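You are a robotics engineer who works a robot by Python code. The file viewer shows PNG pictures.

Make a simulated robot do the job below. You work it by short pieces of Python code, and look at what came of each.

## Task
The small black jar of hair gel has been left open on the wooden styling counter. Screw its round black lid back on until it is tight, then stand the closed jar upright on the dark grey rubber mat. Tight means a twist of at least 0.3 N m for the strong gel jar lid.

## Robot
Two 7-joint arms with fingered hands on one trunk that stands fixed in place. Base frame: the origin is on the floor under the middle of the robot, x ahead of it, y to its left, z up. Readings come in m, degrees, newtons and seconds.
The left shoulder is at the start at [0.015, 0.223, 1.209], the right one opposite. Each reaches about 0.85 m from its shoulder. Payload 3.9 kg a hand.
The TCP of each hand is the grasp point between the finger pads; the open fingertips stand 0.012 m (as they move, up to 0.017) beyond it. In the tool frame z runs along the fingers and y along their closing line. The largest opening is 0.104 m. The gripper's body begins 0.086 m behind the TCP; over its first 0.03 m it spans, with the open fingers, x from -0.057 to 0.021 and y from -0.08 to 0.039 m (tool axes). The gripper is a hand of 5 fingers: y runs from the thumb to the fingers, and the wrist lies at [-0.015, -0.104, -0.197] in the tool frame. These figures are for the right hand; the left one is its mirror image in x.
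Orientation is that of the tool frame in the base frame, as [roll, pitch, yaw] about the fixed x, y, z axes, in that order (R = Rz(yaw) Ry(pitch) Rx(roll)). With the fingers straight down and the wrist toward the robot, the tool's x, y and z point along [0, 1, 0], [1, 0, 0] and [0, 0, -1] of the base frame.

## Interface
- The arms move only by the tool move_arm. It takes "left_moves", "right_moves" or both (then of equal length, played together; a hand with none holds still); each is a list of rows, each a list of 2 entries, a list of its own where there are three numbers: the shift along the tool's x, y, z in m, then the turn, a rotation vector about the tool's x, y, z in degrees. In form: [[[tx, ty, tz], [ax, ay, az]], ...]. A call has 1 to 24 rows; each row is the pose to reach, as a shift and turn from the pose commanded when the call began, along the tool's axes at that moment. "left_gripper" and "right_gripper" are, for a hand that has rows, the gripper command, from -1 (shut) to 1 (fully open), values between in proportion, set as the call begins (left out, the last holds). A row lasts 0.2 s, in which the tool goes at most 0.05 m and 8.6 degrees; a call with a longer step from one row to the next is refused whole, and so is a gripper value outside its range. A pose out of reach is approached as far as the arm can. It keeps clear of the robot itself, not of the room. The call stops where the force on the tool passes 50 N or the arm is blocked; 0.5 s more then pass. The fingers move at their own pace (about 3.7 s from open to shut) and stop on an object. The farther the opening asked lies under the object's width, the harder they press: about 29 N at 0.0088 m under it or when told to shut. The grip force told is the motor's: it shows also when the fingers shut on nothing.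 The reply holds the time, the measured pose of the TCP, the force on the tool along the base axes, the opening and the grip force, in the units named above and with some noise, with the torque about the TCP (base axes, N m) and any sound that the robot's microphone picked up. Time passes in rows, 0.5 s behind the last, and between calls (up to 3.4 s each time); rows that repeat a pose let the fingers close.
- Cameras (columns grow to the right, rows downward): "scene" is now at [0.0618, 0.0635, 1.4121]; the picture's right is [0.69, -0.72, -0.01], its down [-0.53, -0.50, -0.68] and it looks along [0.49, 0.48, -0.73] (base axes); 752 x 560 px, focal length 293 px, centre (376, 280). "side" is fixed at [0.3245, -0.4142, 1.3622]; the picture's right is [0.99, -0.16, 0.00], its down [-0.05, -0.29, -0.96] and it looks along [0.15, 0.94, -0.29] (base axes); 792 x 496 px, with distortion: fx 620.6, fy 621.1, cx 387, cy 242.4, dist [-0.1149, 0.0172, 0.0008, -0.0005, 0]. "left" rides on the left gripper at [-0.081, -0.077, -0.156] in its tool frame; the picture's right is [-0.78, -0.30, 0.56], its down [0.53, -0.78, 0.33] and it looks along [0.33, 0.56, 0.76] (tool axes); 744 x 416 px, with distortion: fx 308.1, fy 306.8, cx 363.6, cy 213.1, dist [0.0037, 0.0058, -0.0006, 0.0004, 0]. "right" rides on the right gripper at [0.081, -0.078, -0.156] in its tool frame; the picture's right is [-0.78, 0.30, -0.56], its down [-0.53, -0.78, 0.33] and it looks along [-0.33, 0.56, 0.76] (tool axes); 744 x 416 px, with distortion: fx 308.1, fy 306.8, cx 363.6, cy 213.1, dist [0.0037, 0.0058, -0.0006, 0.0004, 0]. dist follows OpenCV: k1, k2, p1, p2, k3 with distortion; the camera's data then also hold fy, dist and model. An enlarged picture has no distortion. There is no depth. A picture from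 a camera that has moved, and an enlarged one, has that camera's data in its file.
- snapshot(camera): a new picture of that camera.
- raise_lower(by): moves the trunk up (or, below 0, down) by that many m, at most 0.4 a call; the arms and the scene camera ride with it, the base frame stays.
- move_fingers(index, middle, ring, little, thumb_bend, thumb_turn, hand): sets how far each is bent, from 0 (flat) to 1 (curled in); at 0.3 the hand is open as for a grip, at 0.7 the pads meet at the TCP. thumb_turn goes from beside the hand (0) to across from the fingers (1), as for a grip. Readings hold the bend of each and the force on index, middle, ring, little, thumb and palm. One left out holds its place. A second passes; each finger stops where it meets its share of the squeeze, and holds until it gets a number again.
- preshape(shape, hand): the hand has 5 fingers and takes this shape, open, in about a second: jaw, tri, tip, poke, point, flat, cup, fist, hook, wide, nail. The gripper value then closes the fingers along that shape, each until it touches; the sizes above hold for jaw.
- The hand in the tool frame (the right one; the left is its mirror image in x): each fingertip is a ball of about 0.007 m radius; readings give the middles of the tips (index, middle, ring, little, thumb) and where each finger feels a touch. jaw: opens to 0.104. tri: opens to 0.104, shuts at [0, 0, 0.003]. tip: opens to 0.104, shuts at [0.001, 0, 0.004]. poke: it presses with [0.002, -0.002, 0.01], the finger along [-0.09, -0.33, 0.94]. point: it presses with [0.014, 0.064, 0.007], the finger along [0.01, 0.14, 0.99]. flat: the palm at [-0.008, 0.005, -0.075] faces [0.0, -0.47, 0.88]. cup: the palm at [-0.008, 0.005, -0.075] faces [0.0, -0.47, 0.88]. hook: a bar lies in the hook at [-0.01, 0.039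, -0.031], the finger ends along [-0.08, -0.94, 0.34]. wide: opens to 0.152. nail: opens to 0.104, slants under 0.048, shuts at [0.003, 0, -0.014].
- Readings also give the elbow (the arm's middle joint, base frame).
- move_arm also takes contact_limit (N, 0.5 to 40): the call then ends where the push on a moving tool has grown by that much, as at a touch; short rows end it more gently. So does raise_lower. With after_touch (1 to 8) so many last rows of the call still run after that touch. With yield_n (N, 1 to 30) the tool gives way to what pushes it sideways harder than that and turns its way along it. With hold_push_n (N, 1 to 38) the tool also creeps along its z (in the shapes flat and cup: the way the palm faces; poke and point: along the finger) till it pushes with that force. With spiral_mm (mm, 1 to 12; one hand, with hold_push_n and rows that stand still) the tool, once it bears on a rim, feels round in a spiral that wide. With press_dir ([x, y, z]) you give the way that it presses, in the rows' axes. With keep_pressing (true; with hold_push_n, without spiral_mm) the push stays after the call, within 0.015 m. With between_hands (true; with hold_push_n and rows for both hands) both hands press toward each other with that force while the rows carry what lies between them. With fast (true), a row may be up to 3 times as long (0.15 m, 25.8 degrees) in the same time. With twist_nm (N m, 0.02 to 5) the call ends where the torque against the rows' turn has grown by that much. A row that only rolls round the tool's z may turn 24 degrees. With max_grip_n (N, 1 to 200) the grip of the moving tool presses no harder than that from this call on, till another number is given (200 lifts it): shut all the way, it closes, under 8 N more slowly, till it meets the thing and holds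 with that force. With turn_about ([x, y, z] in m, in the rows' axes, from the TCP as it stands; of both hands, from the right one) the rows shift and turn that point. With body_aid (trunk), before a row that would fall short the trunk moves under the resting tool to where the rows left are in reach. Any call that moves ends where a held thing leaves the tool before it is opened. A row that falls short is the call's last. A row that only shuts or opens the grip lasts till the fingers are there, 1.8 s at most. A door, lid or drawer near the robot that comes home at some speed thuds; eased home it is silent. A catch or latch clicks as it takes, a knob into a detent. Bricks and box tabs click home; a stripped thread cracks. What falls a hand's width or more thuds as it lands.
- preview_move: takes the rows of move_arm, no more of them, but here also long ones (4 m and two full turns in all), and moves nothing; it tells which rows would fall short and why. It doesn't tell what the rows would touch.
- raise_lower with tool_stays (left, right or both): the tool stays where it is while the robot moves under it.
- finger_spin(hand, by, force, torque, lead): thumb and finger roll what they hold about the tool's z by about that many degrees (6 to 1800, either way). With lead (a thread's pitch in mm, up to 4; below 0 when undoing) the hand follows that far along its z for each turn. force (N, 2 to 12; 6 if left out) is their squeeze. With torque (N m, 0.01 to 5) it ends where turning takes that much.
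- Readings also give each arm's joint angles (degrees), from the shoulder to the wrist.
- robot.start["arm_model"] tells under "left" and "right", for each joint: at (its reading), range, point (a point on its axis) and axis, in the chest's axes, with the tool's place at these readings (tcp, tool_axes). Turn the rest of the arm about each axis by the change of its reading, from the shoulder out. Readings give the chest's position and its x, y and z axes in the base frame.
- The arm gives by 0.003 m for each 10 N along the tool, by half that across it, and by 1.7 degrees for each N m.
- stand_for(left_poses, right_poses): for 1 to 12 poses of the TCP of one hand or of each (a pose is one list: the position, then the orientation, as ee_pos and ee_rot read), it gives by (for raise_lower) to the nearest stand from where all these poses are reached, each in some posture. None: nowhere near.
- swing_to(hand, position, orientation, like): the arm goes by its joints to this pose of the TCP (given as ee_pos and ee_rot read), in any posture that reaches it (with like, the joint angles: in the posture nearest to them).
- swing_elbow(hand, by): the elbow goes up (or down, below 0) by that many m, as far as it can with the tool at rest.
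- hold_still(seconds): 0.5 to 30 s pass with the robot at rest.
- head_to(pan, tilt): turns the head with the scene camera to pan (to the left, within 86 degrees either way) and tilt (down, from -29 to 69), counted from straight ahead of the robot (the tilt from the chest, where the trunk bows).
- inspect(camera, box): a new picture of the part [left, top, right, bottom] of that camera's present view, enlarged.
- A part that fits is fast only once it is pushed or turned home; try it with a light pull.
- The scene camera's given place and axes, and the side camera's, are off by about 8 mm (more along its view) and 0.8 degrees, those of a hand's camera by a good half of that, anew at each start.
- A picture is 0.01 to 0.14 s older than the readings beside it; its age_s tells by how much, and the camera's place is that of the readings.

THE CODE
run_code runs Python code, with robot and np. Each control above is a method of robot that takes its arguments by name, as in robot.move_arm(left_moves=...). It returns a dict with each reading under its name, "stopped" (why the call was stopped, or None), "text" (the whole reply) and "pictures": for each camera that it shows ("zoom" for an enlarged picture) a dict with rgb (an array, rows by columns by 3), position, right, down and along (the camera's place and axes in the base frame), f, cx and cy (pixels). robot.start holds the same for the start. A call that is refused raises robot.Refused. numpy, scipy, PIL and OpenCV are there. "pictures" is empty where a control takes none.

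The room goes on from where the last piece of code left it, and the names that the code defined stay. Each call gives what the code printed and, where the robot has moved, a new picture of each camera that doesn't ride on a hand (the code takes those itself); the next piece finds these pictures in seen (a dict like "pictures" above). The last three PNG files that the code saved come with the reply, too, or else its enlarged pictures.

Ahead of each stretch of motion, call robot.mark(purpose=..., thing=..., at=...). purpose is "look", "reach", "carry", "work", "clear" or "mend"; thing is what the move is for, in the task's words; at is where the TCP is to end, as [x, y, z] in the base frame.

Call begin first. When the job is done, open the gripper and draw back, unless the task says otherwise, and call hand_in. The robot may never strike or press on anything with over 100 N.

Request:
begin()

```text
The code runs in /workdir/runs/start0.
clock: 0.0
left_ee_pos: [0.2379, 0.3655, 1.2319]
left_ee_rot: [179.9, 0.0, 89.9]
left_contact_force: [0.0, -0.1, 0.1]
left_moment: [-0.01, 0.06, -0.01]
left_finger_gap: 0.1035
left_grip_force: 0.0
left_shape: jaw
left_bend: [0.3, 0.3, 0.3, 0.3, 0.3, 0.97]
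left_finger forces: [0.0, 0.0, 0.1, 0.0, 0.0, 0.0]
left_fingertips: [[-0.0068, 0.0582, 0.0028], [0.011, 0.0594, 0.0037], [0.0283, 0.0597, 0.0], [0.0433, 0.0575, -0.0184], [-0.0001, -0.059, 0.0018]]
left_joint angles: [73.1, 102.8, -17.4, 131.6, 110.1, -96.4, 36.9]
left_elbow: [-0.043, 0.5448, 1.2472]
right_ee_pos: [0.3604, 0.0736, 1.1723]
right_ee_rot: [-179.9, 0.1, 90.1]
right_contact_force: [0.2, -0.2, 0.0]
right_moment: [0.0, -0.02, 0.03]
right_finger_gap: 0.1034
right_grip_force: 0.2
right_shape: jaw
right_bend: [0.3, 0.3, 0.3, 0.3, 0.3, 0.97]
right_finger forces: [0.0, 0.0, 0.1, 0.0, 0.1, 0.1]
right_fingertips: [[0.0065, 0.0582, 0.0034], [-0.0114, 0.0594, 0.0047], [-0.0284, 0.0589, 0.0007], [-0.043, 0.0568, -0.0195], [0.0008, -0.0588, 0.0014]]
right_joint angles: [131.3, 7.1, -96.1, 108.1, -88.7, 83.6, -79.1]
right_elbow: [0.2675, -0.2405, 1.4205]
trunk travel left (down, up): [-0.323, 0.068]
chest position: [-0.0252, 0.003, 1.2083]
chest axes: [[0.9998, -0.0003, -0.0178], [0.0002, 1.0, -0.0021], [0.0178, 0.0021, 0.9998]]
head pan, tilt: [43.6, 46.1]
at 0 s; pictures: scene, side
```

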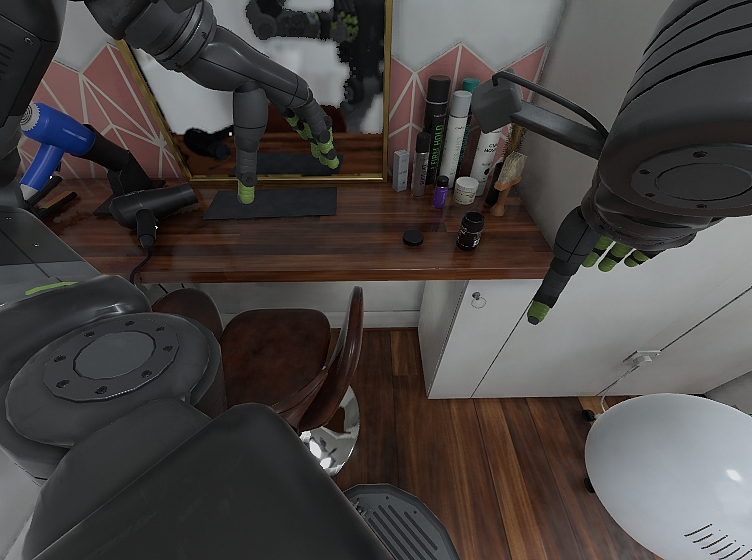

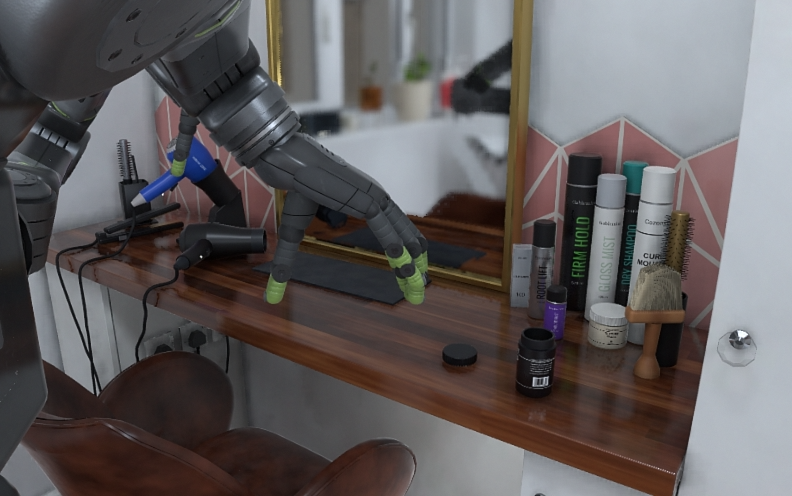

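```python
from PIL import Image
import cv2
print(robot.start.keys())
print(robot.start['arm_model'])
for k,p in robot.start['pictures'].items():
    print(k,{a:(b if a!='rgb' else b.shape) for a,b in p.items()})
z1=robot.inspect(camera='scene',box=[385,185,510,278])
z2=robot.inspect(camera='side',box=[425,305,590,410])
z3=robot.inspect(camera='scene',box=[180,140,360,275])
for z in (z1,z2,z3):
    print({a:(b if a!='rgb' else b.shape) for a,b in z['pictures']['zoom'].items()})
```

```text
dict_keys(['stopped', 'text', 'clock', 'left_ee_pos', 'left_ee_rot', 'left_contact_force', 'left_moment', 'left_finger_gap', 'left_grip_force', 'left_shape', 'left_bend', 'left_finger forces', 'left_fingertips', 'left_joint angles', 'left_elbow', 'right_ee_pos', 'right_ee_rot', 'right_contact_force', 'right_moment', 'right_finger_gap', 'right_grip_force', 'right_shape', 'right_bend', 'right_finger forces', 'right_fingertips', 'right_joint angles', 'right_elbow', 'trunk travel left (down, up)', 'chest position', 'chest axes', 'head pan, tilt', 'pictures', 'arm_model'])
{'left': {'at': [73.13, 102.83, -17.42, 131.59, 110.07, -96.36, 36.89], 'range': [[-66.0, 170.0], [-23.0, 147.0], [-147.0, 147.0], [2.0, 144.0], [-164.0, 164.0], [-115.0, 115.0], [-172.0, 172.0]], 'point': [[0.0406, 0.151, 0.0009], [0.0406, 0.2205, 0.0011], [0.0197, 0.3163, 0.0076], [-0.0179, 0.5411, 0.0395], [0.0402, 0.4986, 0.1071], [0.1549, 0.3755, 0.2254], [0.1887, 0.3756, 0.1821]], 'axis': [[0.0, -1.0, -0.0021], [0.2907, -0.002, 0.9568], [0.2125, -0.9749, -0.0666], [0.803, 0.2131, -0.5565], [-0.5575, 0.5987, -0.5752], [-0.4734, -0.7984, -0.3722], [-0.6161, -0.0019, 0.7877]], 'slides': [False, False, False, False, False, False, False], 'tcp': [0.2628, 0.361, 0.03], 'tool_axes': [[0.0007, 1.0, 0.003], [0.9998, -0.0008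, 0.018], [0.018, 0.003, -0.9998]]}, 'right': {'at': [131.31, 7.06, -96.05, 108.11, -88.67, 83.58, -79.14], 'range': [[-66.0, 170.0], [-23.0, 147.0], [-147.0, 147.0], [2.0, 144.0], [-164.0, 164.0], [-115.0, 115.0], [-172.0, 172.0]], 'point': [[0.0406, -0.1561, 0.0003], [0.0406, -0.2256, 0.0001], [0.1139, -0.2379, 0.0645], [0.2881, -0.2466, 0.2146], [0.2957, -0.1484, 0.2077], [0.2796, 0.0525, 0.1666], [0.3134, 0.0526, 0.1233]], 'axis': [[0.0, -1.0, -0.0021], [0.6598, 0.0016, -0.7514], [0.7457, -0.1243, 0.6545], [-0.6464, 0.103, 0.756], [-0.0784, 0.9766, -0.2001], [-0.7737, -0.1862, -0.6055], [0.6159, 0.0024, -0.7878]], 'slides': [False, False, False, False, False, False, False], 'tcp': [0.3875, 0.0681, -0.0287], 'tool_axes': [[0.0003, 1.0, 0.0034], [0.9998, -0.0004, 0.0178], [0.0178, 0.0033, -0.9998]]}}
scene {'position': array([0.0618, 0.0635, 1.4121]), 'right': array([ 0.6891, -0.7246, -0.0107]), 'down': array([-0.5343, -0.498 , -0.683 ]), 'along': array([ 0.4895,  0.4764, -0.7303]), 'f': 293.2, 'cx': 376.0, 'cy': 280.0, 'age_s': 0.03, 'rgb': (560, 752, 3)}
right {'position': array([0.2828, 0.1544, 1.3286]), 'right': array([ 0.2949, -0.7761,  0.5573]), 'down': array([-0.7764, -0.5347, -0.3336]), 'along': array([ 0.5569, -0.3343, -0.7603]), 'f': 308.1, 'cx': 363.6, 'cy': 213.1, 'fy': 306.8, 'dist': array([ 0.0037,  0.0058, -0.0006,  0.0004,  0.    ]), 'model': 'radial', 'age_s': 0.051, 'rgb': (416, 744, 3)}
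left {'position': array([0.1591, 0.2857, 1.3885]), 'right': array([-0.2962, -0.777 , -0.5554]), 'down': array([-0.7762,  0.5347, -0.3341]), 'along': array([ 0.5566,  0.3322, -0.7615]), 'f': 308.1, 'cx': 363.6, 'cy': 213.1, 'fy': 306.8, 'dist': array([ 0.0037,  0.0058, -0.0006,  0.0004,  0.    ]), 'model': 'radial', 'age_s': 0.029, 'rgb': (416, 744, 3)}
side {'position': array([ 0.3245, -0.4142,  1.3622]), 'right': array([ 0.9876, -0.1568,  0.    ]), 'down': array([-0.0461, -0.2902, -0.9559]), 'along': array([ 0.1499,  0.944 , -0.2938]), 'f': 620.6, 'cx': 387.0, 'cy': 242.4, 'fy': 621.1, 'dist': array([-0.1149,  0.0172,  0.0008, -0.0005,  0.    ]), 'model': 'radial', 'age_s': 0.041, 'rgb': (496, 792, 3)}
{'position': array([0.0618, 0.0635, 1.4121]), 'right': array([ 0.6891, -0.7246, -0.0107]), 'down': array([-0.5343, -0.498 , -0.683 ]), 'along': array([ 0.4895,  0.4764, -0.7303]), 'f': 1763.7, 'cx': -54.1, 'cy': 571.8, 'age_s': 0.03, 'rgb': (560, 752, 3)}
{'position': array([ 0.3245, -0.4142,  1.3622]), 'right': array([ 0.9876, -0.1568,  0.    ]), 'down': array([-0.0461, -0.2902, -0.9559]), 'along': array([ 0.1499,  0.944 , -0.2938]), 'f': 2855.2, 'cx': -168.7, 'cy': -288.2, 'age_s': 0.041, 'rgb': (498, 792, 3)}
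{'position': array([0.0618, 0.0635, 1.4121]), 'right': array([ 0.6891, -0.7246, -0.0107]), 'down': array([-0.5343, -0.498 , -0.683 ]), 'along': array([ 0.4895,  0.4764, -0.7303]), 'f': 1216.1, 'cx': 815.7, 'cy': 580.7, 'age_s': 0.03, 'rgb': (560, 752, 3)}
at 0 s; pictures: 002_zoom.png, 003_zoom.png, 004_zoom.png
```

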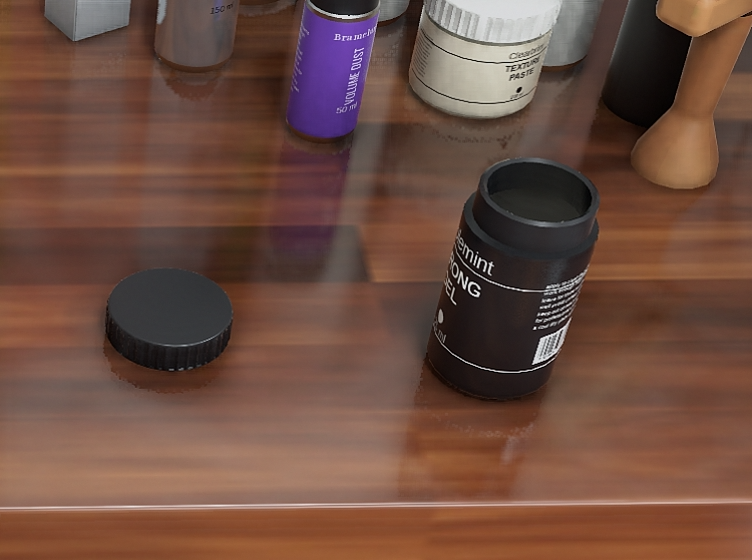

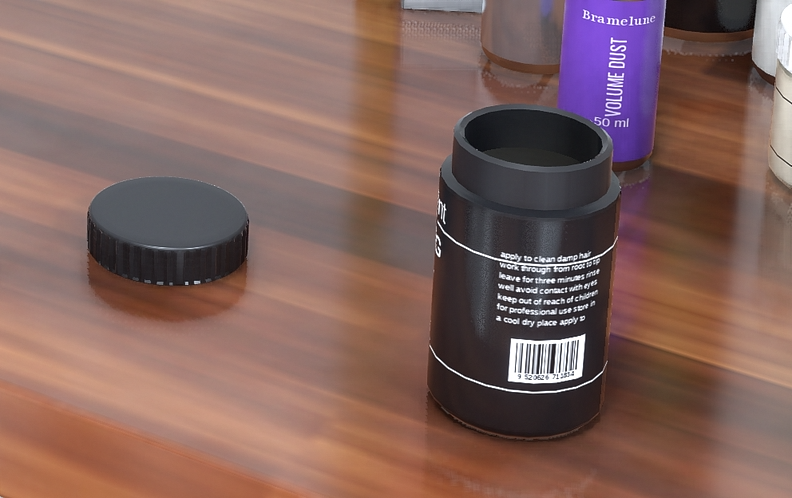

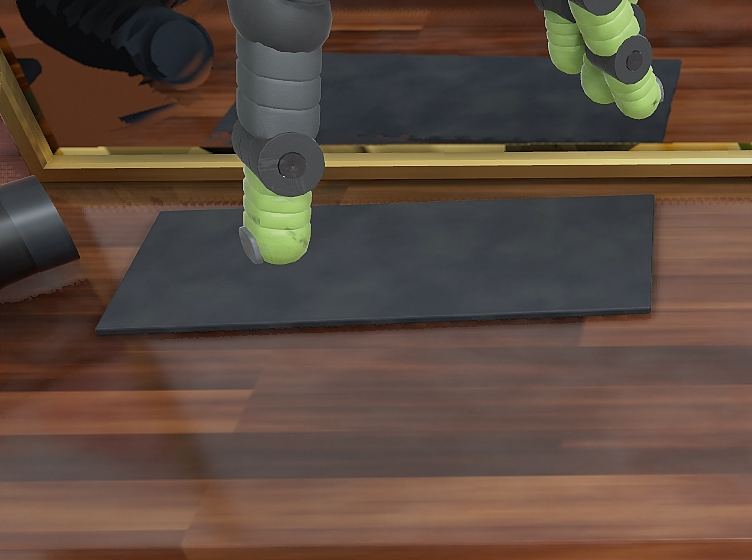

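```python
from scipy.spatial.transform import Rotation as Rot
def ray(p,u,v):
    fy=p.get('fy',p['f'])
    if 'dist' in p:
        K=np.array([[p['f'],0,p['cx']],[0,fy,p['cy']],[0,0,1.]])
        x,y=cv2.undistortPoints(np.array([[[u,v]]],float),K,np.array(p['dist'],float))[0,0]
    else:
        x,y=(u-p['cx'])/p['f'],(v-p['cy'])/fy
    d=x*np.array(p['right'])+y*np.array(p['down'])+np.array(p['along'])
    return np.array(p['position']),d/np.linalg.norm(d)
def proj(p,X):
    X=np.atleast_2d(X)-np.array(p['position'])
    c=np.stack([X@p['right'],X@p['down'],X@p['along']],1)
    fy=p.get('fy',p['f'])
    K=np.array([[p['f'],0,p['cx']],[0,fy,p['cy']],[0,0,1.]])
    return cv2.projectPoints(c,np.zeros(3),np.zeros(3),K,np.array(p.get('dist',np.zeros(5)),float))[0][:,0]
def tri(*rs):
    A=np.zeros((3,3));b=np.zeros(3)
    for o,d in rs:
        M=np.eye(3)-np.outer(d,d);A+=M;b+=M@o
    X=np.linalg.solve(A,b)
    return X,[float(np.linalg.norm(np.cross(X-o,d)).round(4)) for o,d in rs]
def onz(r,z):
    o,d=r;return o+d*(z-o[2])/d[2]
np.set_printoptions(precision=4,suppress=True)
Z1,Z2,Z3=[z['pictures']['zoom'] for z in (z1,z2,z3)]
print('lid top',tri(ray(Z1,169,306),ray(Z2,168,212)))
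print('jar top',tri(ray(Z1,539,191),ray(Z2,533,137)))
S=robot.start['pictures']
for k in ('left','right'):
    Image.fromarray(S[k]['rgb']).resize((1488,832),Image.LANCZOS).save(k+'.png')
```

```text
lid top (array([0.5714, 0.4202, 0.9231]), [0.0011, 0.0011])
jar top (array([0.6449, 0.3006, 1.0018]), [0.0013, 0.0013])
at 0 s; pictures: left.png, right.png
```

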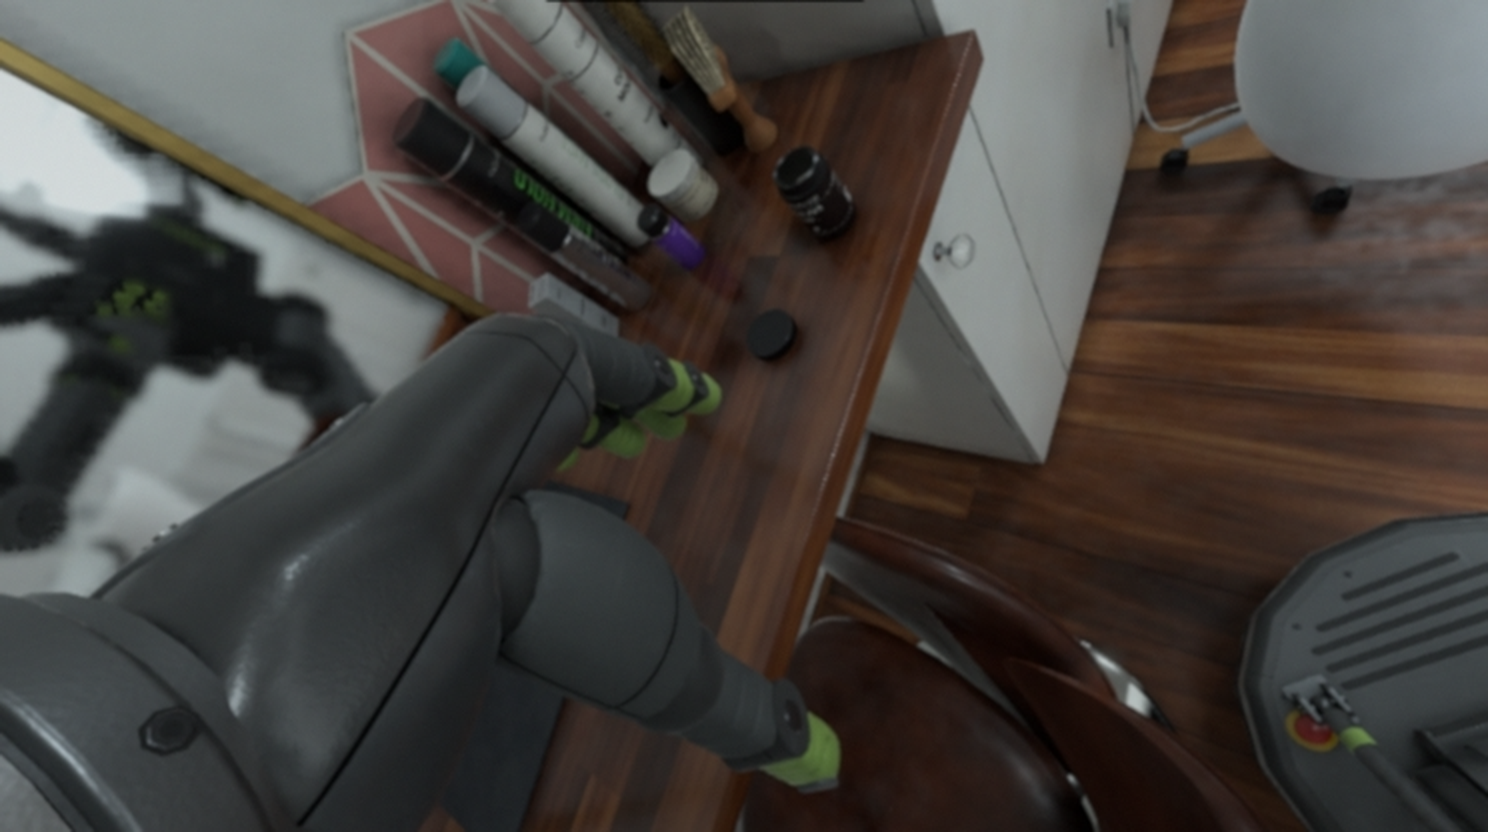

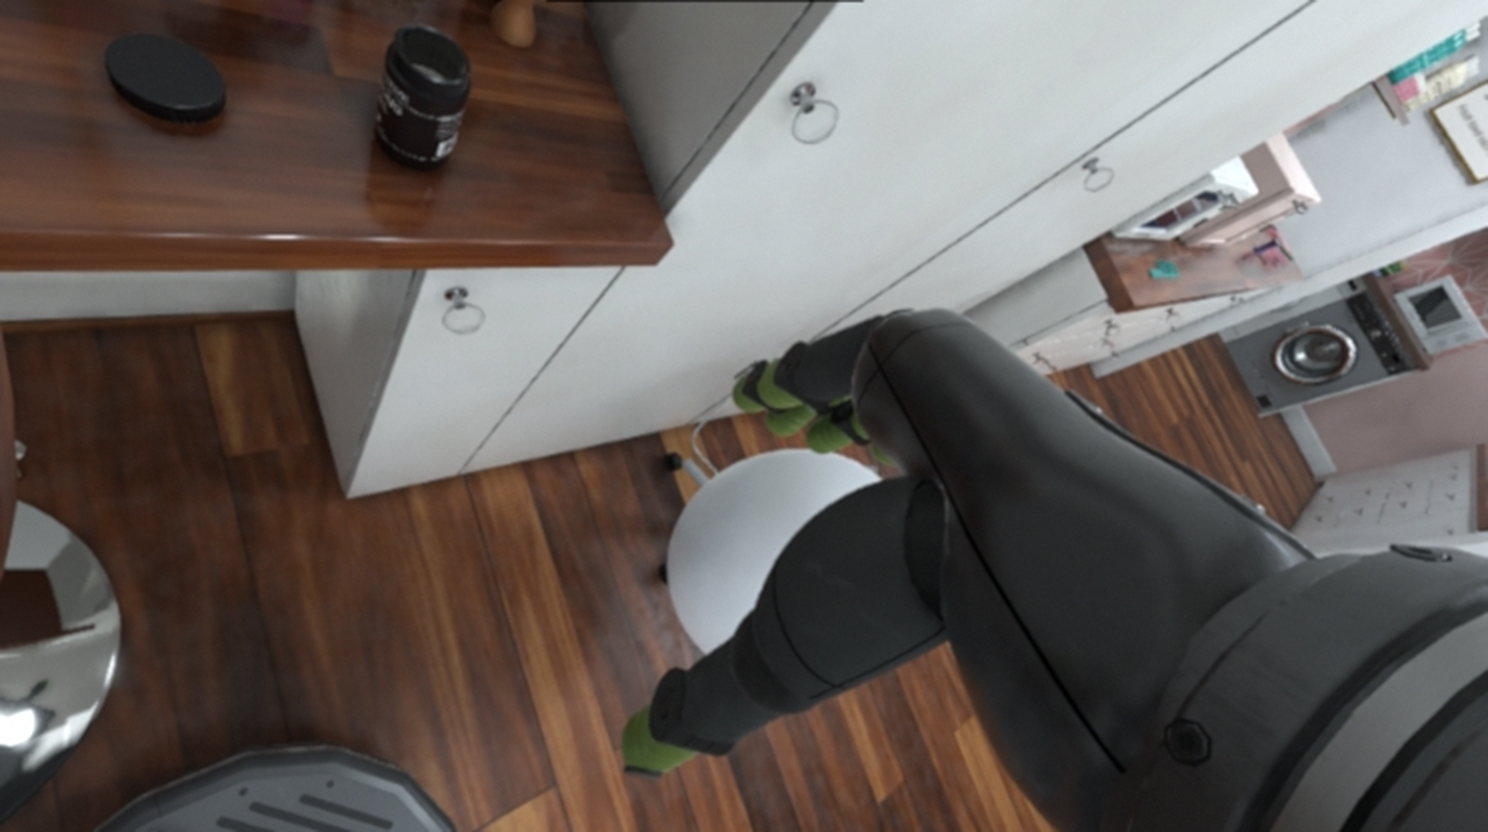

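```python
z4=robot.inspect(camera='left',box=[310,60,530,190]);Z4=z4['pictures']['zoom']
z5=robot.inspect(camera='right',box=[40,0,260,123]);Z5=z5['pictures']['zoom']
z6=robot.inspect(camera='side',box=[480,140,792,496]);Z6=z6['pictures']['zoom']
for z in (Z4,Z5,Z6):
    print({a:(b if a!='rgb' else b.shape) for a,b in z.items()})
```

```text
{'position': array([0.1591, 0.2857, 1.3885]), 'right': array([-0.2962, -0.777 , -0.5554]), 'down': array([-0.7762,  0.5347, -0.3341]), 'along': array([ 0.5566,  0.3322, -0.7615]), 'f': 985.8, 'cx': 192.0, 'cy': 490.7, 'age_s': 0.029, 'rgb': (417, 744, 3)}
{'position': array([0.2828, 0.1544, 1.3286]), 'right': array([ 0.2949, -0.7761,  0.5573]), 'down': array([-0.7764, -0.5347, -0.3336]), 'along': array([ 0.5569, -0.3343, -0.7603]), 'f': 1038.6, 'cx': 1085.2, 'cy': 717.4, 'age_s': 0.051, 'rgb': (417, 744, 3)}
{'position': array([ 0.3245, -0.4142,  1.3622]), 'right': array([ 0.9876, -0.1568,  0.    ]), 'down': array([-0.0461, -0.2902, -0.9559]), 'along': array([ 0.1499,  0.944 , -0.2938]), 'f': 811.8, 'cx': 218.8, 'cy': 141.9, 'age_s': 0.041, 'rgb': (498, 792, 3)}
at 0 s; pictures: 005_zoom.png, 006_zoom.png, 007_zoom.png
```

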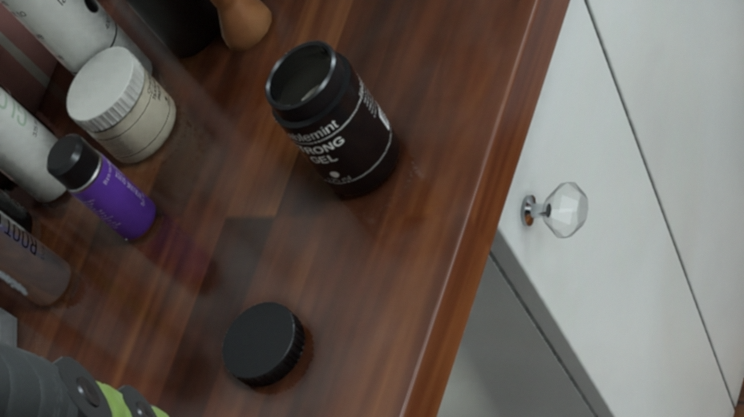

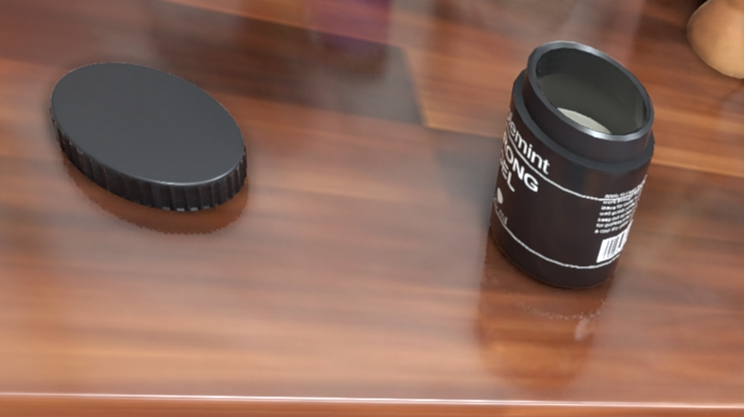

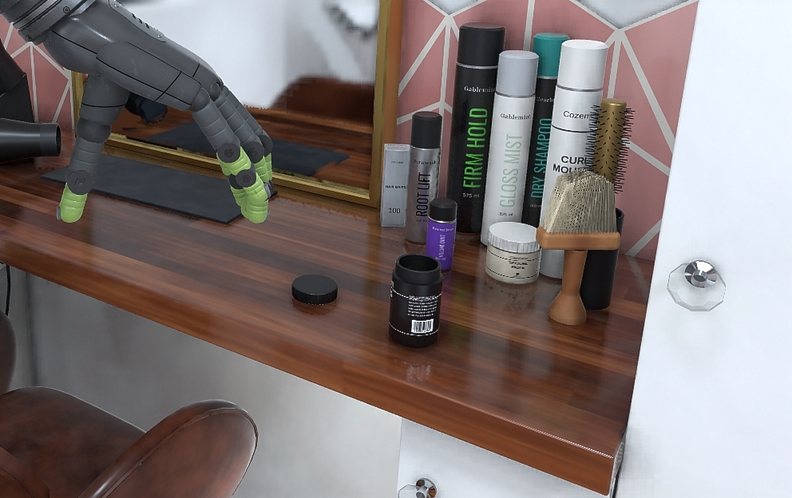

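```python
lr=[ray(Z1,169,306),ray(Z2,168,212),ray(Z4,259,341),ray(Z5,145,123)]
jr=[ray(Z1,539,191),ray(Z2,533,137),ray(Z4,301,75),ray(Z5,591,90)]
print('lid top',tri(*lr));print('jar top',tri(*jr))
L=tri(*lr)[0];J=tri(*jr)[0]
print(tri(*lr[2:]),tri(*jr[2:]))
def width(p,a,b,X):
    o,d1=ray(p,*a);o,d2=ray(p,*b)
    return np.arccos(d1@d2)*np.linalg.norm(X-o)
print('lid d',width(Z1,(106,312),(233,312),L),width(Z2,(87,220),(249,220),L))
print('neck d',width(Z1,(479,186),(600,197),J),width(Z2,(454,135),(613,144),J))
print('body d',width(Z2,(440,180),(621,190),J-[0,0,.015]))
def circ(c,r,n=72):
    t=np.linspace(0,2*np.pi,n);return np.array(c)+np.stack([r*np.cos(t),r*np.sin(t),0*t],1)
def overlay(p,curves,name=None,s=2):
    im=cv2.resize(p['rgb'],None,fx=s,fy=s,interpolation=cv2.INTER_CUBIC)
    for c in curves:
        for q in proj(p,c):
            if np.all(np.abs(q)<5000): cv2.circle(im,(int(round((q[0]+.5)*s-.5)),int(round((q[1]+.5)*s-.5))),1,(0,255,0),-1)
    if name: Image.fromarray(im).save(name)
    return im
# counter height from front edge & base points
for nm,p,px,c,r in [('lid side',Z2,(168,285),L,.027),('lid scene',Z1,(167,370),L,.027),('jar side',Z2,(515,438),J,.027),('jar scene',Z1,(485,398),J,.027)]:
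    o,d=ray(p,*px)
    dh=np.linalg.norm((c-o)[:2])-r
    print(nm,o[2]+d[2]*dh/np.linalg.norm(d[:2]))
zt=0.91
print('mat',[onz(ray(Z3,*q),zt+.003) for q in [(160,212),(654,195),(651,309),(96,330)]])
sc=S['scene']
print('edge',[onz(ray(sc,*q),zt) for q in [(130,272),(300,270),(450,267),(548,264)]])
print('edge R',[onz(ray(S['right'],q[0]/2,q[1]/2),zt) for q in [(0,233),(400,238),(672,243),(665,215),(585,10)]])
print('edge L',[onz(ray(S['left'],q[0]/2,q[1]/2),zt) for q in [(975,31),(945,37),(740,82),(850,400)]])
for nm,q in dict(purple=(439,206),paste=(464,202),brush=(498,212),box=(400,189),root=(418,194),mirrorR=(385,183),mirrorL=(190,184),dryer=(190,203),dryerh=(147,243)).items():
    print(nm,onz(ray(sc,*q),zt))
print('knob',tri(ray(Z6,697,285),ray(S['right'],814/2,120/2)))
print('knob low',tri(ray(Z4,565,210),ray(S['right'],464/2,317/2),ray(sc,479,301)))
print('chair top',tri(ray(S['side'],395,440),ray(sc,358,288)))
```

```text
lid top (array([0.5639, 0.4105, 0.927 ]), [0.0063, 0.004, 0.0026, 0.0057])
jar top (array([0.6414, 0.2983, 1.0017]), [0.0038, 0.0017, 0.0008, 0.0049])
(array([0.5574, 0.4061, 0.9301]), [0.0019, 0.0019]) (array([0.6348, 0.2967, 1.0043]), [0.0024, 0.0024])
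lid d 0.05466474297203017 0.05305149958227165
neck d 0.04574039800528712 0.044645554871000435
body d 0.05109992197543544
lid side 0.9155810146507233
lid scene 0.920598994777099
jar side 0.9195188113238497
jar scene 0.9210394991824145
mat [array([0.3318, 1.0455, 0.913 ]), array([0.6146, 0.7754, 0.913 ]), array([0.5083, 0.6575, 0.913 ]), array([0.226 , 0.9261, 0.913 ])]
edge [array([0.0089, 0.848 , 0.91  ]), array([0.2964, 0.5492, 0.91  ]), array([0.5527, 0.289 , 0.91  ]), array([0.7244, 0.1199, 0.91  ])]
edge R [array([0.4286, 0.3893, 0.91  ]), array([0.5629, 0.26  , 0.91  ]), array([0.7317, 0.0924, 0.91  ]), array([0.7564, 0.1114, 0.91  ]), array([0.9224, 0.284 , 0.91  ])]
edge L [array([0.7406, 0.0861, 0.91  ]), array([0.7636, 0.1071, 0.91  ]), array([0.9631, 0.2996, 0.91  ]), array([0.4551, 0.3719, 0.91  ])]
purple [0.7541 0.4636 0.91  ]
paste [0.8247 0.4196 0.91  ]
brush [0.846  0.3165 0.91  ]
box [0.7501 0.6163 0.91  ]
root [0.7655 0.5535 0.91  ]
mirrorR [0.7457 0.6793 0.91  ]
mirrorL [0.2901 1.1675 0.91  ]
dryer [0.2396 1.0479 0.91  ]
dryerh [0.0766 0.9363 0.91  ]
knob (array([0.7602, 0.0689, 1.0811]), [0.0023, 0.0023])
knob low (array([0.6046, 0.2082, 0.7995]), [0.0017, 0.0022, 0.001])
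chair top (array([0.496 , 0.5723, 0.6625]), [0.0008, 0.0008])
at 0 s; pictures: none, as the robot has not moved
```

```python
def eul(R): return Rot.from_matrix(R).as_euler('xyz',degrees=True)
def Rm(e): return Rot.from_euler('xyz',e,degrees=True).as_matrix()
def side_R(az,pitch,roll=0):
    a,t=np.radians([az,pitch]);f=np.array([np.cos(a),np.sin(a),0]);up=np.array([0,0,1.])
    z=np.cos(t)*f-np.sin(t)*up;x=np.sin(t)*f+np.cos(t)*up
    return np.stack([x,np.cross(z,x),z],1)@Rot.from_euler('z',roll,degrees=True).as_matrix()
def down_R(az): # az: heading of tool y
    return Rm([180,0,90+az])
def pose(p,R): return [float(v) for v in list(p)+list(eul(R))]
for az in (35,45,55,65,75,85):
    for pit in (10,20):
        try:
            r=robot.stand_for(right_poses=[pose([0.638,0.297,0.966],side_R(az,pit))])
            print(az,pit,r['text'] if isinstance(r,dict) else r)
        except Exception as e: print(az,pit,e)
for az in range(-150,181,30):
    r=robot.stand_for(left_poses=[pose([0.638,0.297,1.003],down_R(az))])
    print('L',az,r['text'] if isinstance(r,dict) else r)
```

```text
35 10 by: None
35 20 by: None
45 10 by: None
45 20 by: None
55 10 by: -0.3
55 20 by: -0.2
65 10 by: -0.3
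65 20 by: -0.3
75 10 by: -0.3
75 20 by: -0.3
85 10 by: -0.3
85 20 by: -0.3
L -150 by: None
L -120 by: None
L -90 by: None
L -60 by: -0.2
L -30 by: -0.2
L 0 by: -0.1
L 30 by: -0.2
L 60 by: -0.2
L 90 by: -0.2
L 120 by: None
L 150 by: None
L 180 by: None
at 0 s; pictures: scene, side
```

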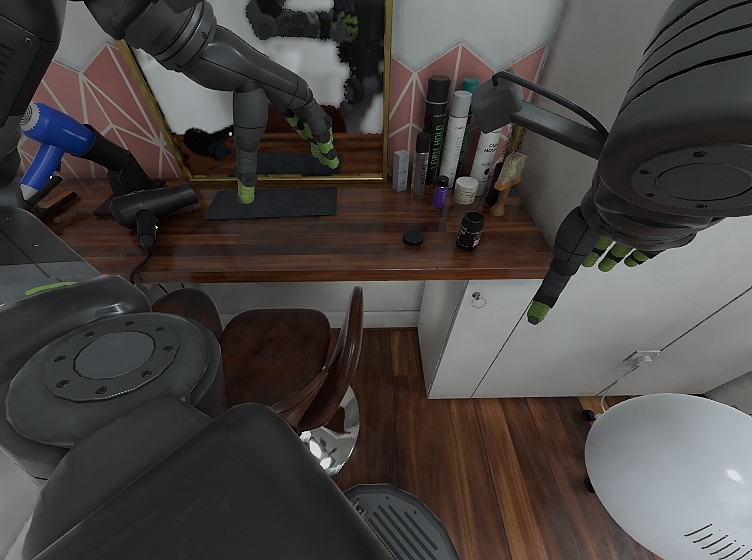

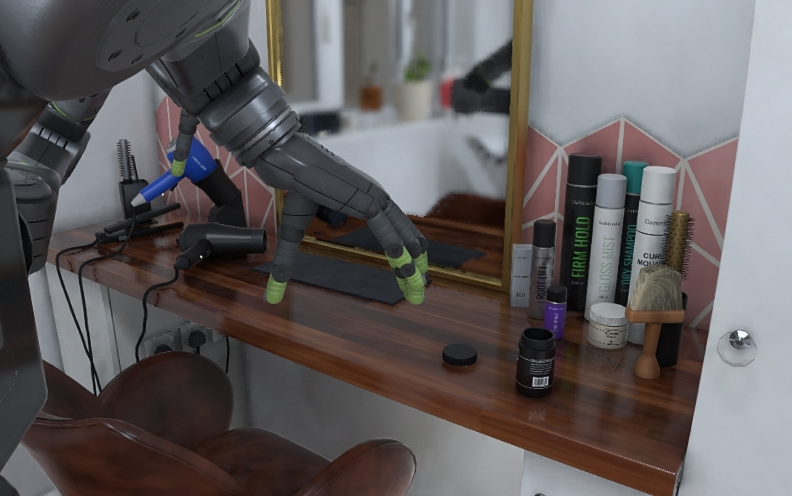

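```python
from scipy.optimize import least_squares
AM=robot.start['arm_model']
def chest(r): return np.array(r['chest position']),np.array(r['chest axes']).T
def fk(h,q,ch,pts=False):
    m=AM[h];R=np.eye(3);t=np.zeros(3);P=[]
    for i in range(7):
        a=np.array(m['axis'][i]);p=np.array(m['point'][i])
        P.append(R@p+t)
        Ri=Rot.from_rotvec(a/np.linalg.norm(a)*np.radians(q[i]-m['at'][i])).as_matrix()
        t=R@(p-Ri@p)+t;R=R@Ri
    c,C=ch
    pos=C@(R@np.array(m['tcp'])+t)+c;Ro=C@R@np.array(m['tool_axes']).T
    if pts: return pos,Ro,np.array(P)@C.T+c
    return pos,Ro
st=robot.start;ch0=chest(st)
for h in ('left','right'):
    p,R,P=fk(h,st[h+'_joint angles'],ch0,True);print(p,eul(R),st[h+'_ee_pos']);print(P)
def ik(h,p,R,q0,ch,w=1e-4):
    lo,hi=np.array(AM[h]['range']).T
    q0=np.clip(q0,lo+1.1,hi-1.1)
    def f(q):
        a,B=fk(h,q,ch)
        return np.r_[a-p,0.2*Rot.from_matrix(B@R.T).as_rotvec(),w*np.radians(q-q0)*10]
    s=least_squares(f,q0,bounds=(lo+1,hi-1))
    return s.x,np.linalg.norm(s.fun[:3]),np.degrees(np.linalg.norm(s.fun[3:6])/.2)
for az,pit in [(65,12)]:
  for d in np.arange(-0.08,0.07,0.02):
    p=np.array([0.638,0.297,0.966])+d*np.array([.77,.64,0])
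    print(round(d,2),robot.stand_for(right_poses=[pose(p,side_R(az,pit))])['text'],[round(ik('right',p,side_R(az,pit),st['right_joint angles'],(ch0[0]+[0,0,b],ch0[1]))[1],3) for b in (0,-.1,-.2,-.3)])
for p in ([0.42,0.84,1.006],[0.46,0.79,1.006],[0.49,0.76,1.006]):
    print(p,[robot.stand_for(left_poses=[pose(p,down_R(az))])['text'] for az in (0,30,50,70)])
```

```text
[0.238  0.3638 1.2327] [-179.949    -0.0501   89.9121] [0.2379, 0.3655, 1.2319]
[[ 0.0154  0.154   1.2082]
 [ 0.0155  0.2235  1.2082]
 [-0.0053  0.3193  1.2149]
 [-0.0421  0.5442  1.247 ]
 [ 0.0172  0.5018  1.3136]
 [ 0.1339  0.3788  1.43  ]
 [ 0.1668  0.3788  1.3861]]
[0.3622 0.0705 1.1725] [179.9821  -0.0765  89.857 ] [0.3604, 0.0736, 1.1723]
[[ 0.0154 -0.1531  1.2082]
 [ 0.0153 -0.2226  1.2082]
 [ 0.0898 -0.2349  1.2712]
 [ 0.2666 -0.2435  1.4182]
 [ 0.2743 -0.1453  1.4109]
 [ 0.2577  0.0555  1.3697]
 [ 0.2907  0.0555  1.3258]]
-0.08 by: -0.2 [np.float64(0.007), np.float64(0.002), np.float64(0.0), np.float64(0.0)]
-0.06 by: -0.2 [np.float64(0.008), np.float64(0.001), np.float64(0.0), np.float64(0.0)]
-0.04 by: -0.2 [np.float64(0.01), np.float64(0.002), np.float64(0.0), np.float64(0.0)]
-0.02 by: -0.3 [np.float64(0.014), np.float64(0.002), np.float64(0.0), np.float64(0.0)]
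0.0 by: -0.3 [np.float64(0.021), np.float64(0.006), np.float64(0.0), np.float64(0.0)]
0.02 by: -0.3 [np.float64(0.032), np.float64(0.015), np.float64(0.003), np.float64(0.006)]
0.04 by: -0.3 [np.float64(0.047), np.float64(0.029), np.float64(0.02), np.float64(0.023)]
0.06 by: None [np.float64(0.065), np.float64(0.046), np.float64(0.038), np.float64(0.04)]
[0.42, 0.84, 1.006] ['by: None', 'by: None', 'by: None', 'by: None']
[0.46, 0.79, 1.006] ['by: None', 'by: None', 'by: None', 'by: None']
[0.49, 0.76, 1.006] ['by: None', 'by: None', 'by: None', 'by: None']
at 0 s; pictures: scene, side
```

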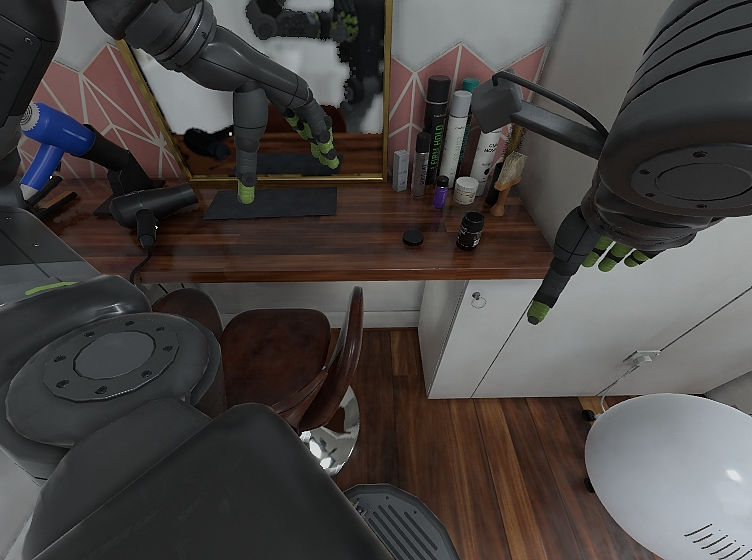

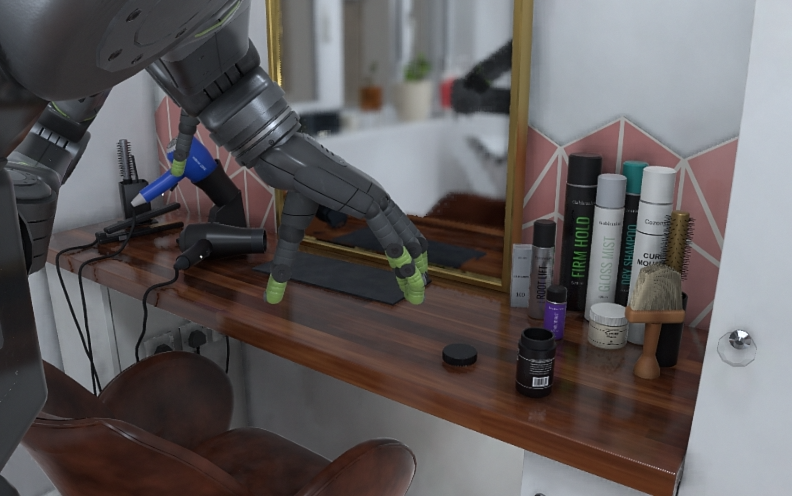

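```python
sh=np.array([0.015,0.223])
for ang in (42,48,54):
  for d in (0.66,0.68,0.69,0.70,0.71,0.72):
    p=np.r_[sh+d*np.array([np.cos(np.radians(ang)),np.sin(np.radians(ang))]),1.006]
    print(ang,d,p,[robot.stand_for(left_poses=[pose(p,down_R(az))])['text'] for az in (20,35,50)],[robot.stand_for(left_poses=[pose(p,down_R(40)@Rot.from_euler('x',-t,degrees=True).as_matrix())])['text'] for t in (10,20)])
for h,c in (('left','scene'),('right','scene'),('right','side'),('left','side')):
    T=np.array(st[h+'_fingertips'])@Rm(st[h+'_ee_rot']).T+st[h+'_ee_pos']
    print(h,c,proj(S[c],T).round(1).tolist())
za=robot.inspect(camera='side',box=[250,210,450,335]);ZA=za['pictures']['zoom']
zb=robot.inspect(camera='scene',box=[505,215,665,335]);ZB=zb['pictures']['zoom']
def tipsW(r,h): return np.array(r[h+'_fingertips'])@Rm(r[h+'_ee_rot']).T+r[h+'_ee_pos']
def ball(p,c,r=0.007):
    d=c-p['position'];d/=np.linalg.norm(d);a=np.cross(d,[0,0,1.]);a/=np.linalg.norm(a);b=np.cross(d,a)
    t=np.linspace(0,2*np.pi,40)[:,None];return np.vstack([c+r*(np.cos(t)*a+np.sin(t)*b),c])
overlay(ZA,[ball(ZA,c) for c in tipsW(st,'right')],'a.png')
overlay(ZB,[ball(ZB,c) for c in tipsW(st,'right')],'b.png')
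overlay(Z3,[ball(Z3,c) for c in tipsW(st,'left')],'c.png');
```

```text
42 0.66 [0.5055 0.6646 1.006 ] ['by: -0.1', 'by: -0.1', 'by: -0.1'] ['by: -0.1', 'by: 0.0']
42 0.68 [0.5203 0.678  1.006 ] ['by: -0.1', 'by: -0.1', 'by: -0.1'] ['by: -0.1', 'by: -0.1']
42 0.69 [0.5278 0.6847 1.006 ] ['by: -0.1', 'by: -0.1', 'by: -0.1'] ['by: -0.1', 'by: -0.1']
42 0.7 [0.5352 0.6914 1.006 ] ['by: None', 'by: -0.1', 'by: -0.1'] ['by: -0.1', 'by: -0.1']
42 0.71 [0.5426 0.6981 1.006 ] ['by: None', 'by: None', 'by: -0.1'] ['by: -0.1', 'by: -0.1']
42 0.72 [0.5501 0.7048 1.006 ] ['by: None', 'by: None', 'by: None'] ['by: -0.1', 'by: -0.1']
48 0.66 [0.4566 0.7135 1.006 ] ['by: 0.0', 'by: -0.1', 'by: -0.1'] ['by: -0.1', 'by: 0.0']
48 0.68 [0.47   0.7283 1.006 ] ['by: -0.1', 'by: -0.1', 'by: -0.1'] ['by: -0.1', 'by: -0.1']
48 0.69 [0.4767 0.7358 1.006 ] ['by: None', 'by: -0.1', 'by: -0.1'] ['by: -0.1', 'by: -0.1']
48 0.7 [0.4834 0.7432 1.006 ] ['by: None', 'by: -0.1', 'by: -0.1'] ['by: -0.1', 'by: -0.1']
48 0.71 [0.4901 0.7506 1.006 ] ['by: None', 'by: None', 'by: -0.1'] ['by: -0.1', 'by: -0.1']
48 0.72 [0.4968 0.7581 1.006 ] ['by: None', 'by: None', 'by: None'] ['by: -0.1', 'by: -0.1']
54 0.66 [0.4029 0.757  1.006 ] ['by: 0.0', 'by: 0.0', 'by: 0.0'] ['by: -0.1', 'by: 0.0']
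54 0.68 [0.4147 0.7731 1.006 ] ['by: None', 'by: 0.0', 'by: 0.0'] ['by: -0.1', 'by: -0.1']
54 0.69 [0.4206 0.7812 1.006 ] ['by: None', 'by: 0.0', 'by: 0.0'] ['by: -0.1', 'by: -0.1']
54 0.7 [0.4264 0.7893 1.006 ] ['by: None', 'by: None', 'by: 0.0'] ['by: -0.1', 'by: -0.1']
54 0.71 [0.4323 0.7974 1.006 ] ['by: None', 'by: None', 'by: None'] ['by: -0.1', 'by: -0.1']
54 0.72 [0.4382 0.8055 1.006 ] ['by: None', 'by: None', 'by: None'] ['by: -0.1', 'by: -0.1']
left scene [[338.0, 169.0], [330.1, 165.1], [321.7, 158.6], [311.4, 142.4], [256.5, 202.3]]
right scene [[568.4, 253.3], [583.6, 260.4], [600.7, 264.8], [624.9, 258.7], [533.1, 310.6]]
right side [[404.8, 285.2], [410.1, 294.1], [413.6, 297.2], [415.1, 280.2], [267.7, 293.0]]
left side [[266.6, 165.0], [268.0, 163.3], [268.4, 158.2], [266.3, 142.5], [171.1, 166.8]]
at 0 s; pictures: scene, side, a.png, b.png, c.png
```

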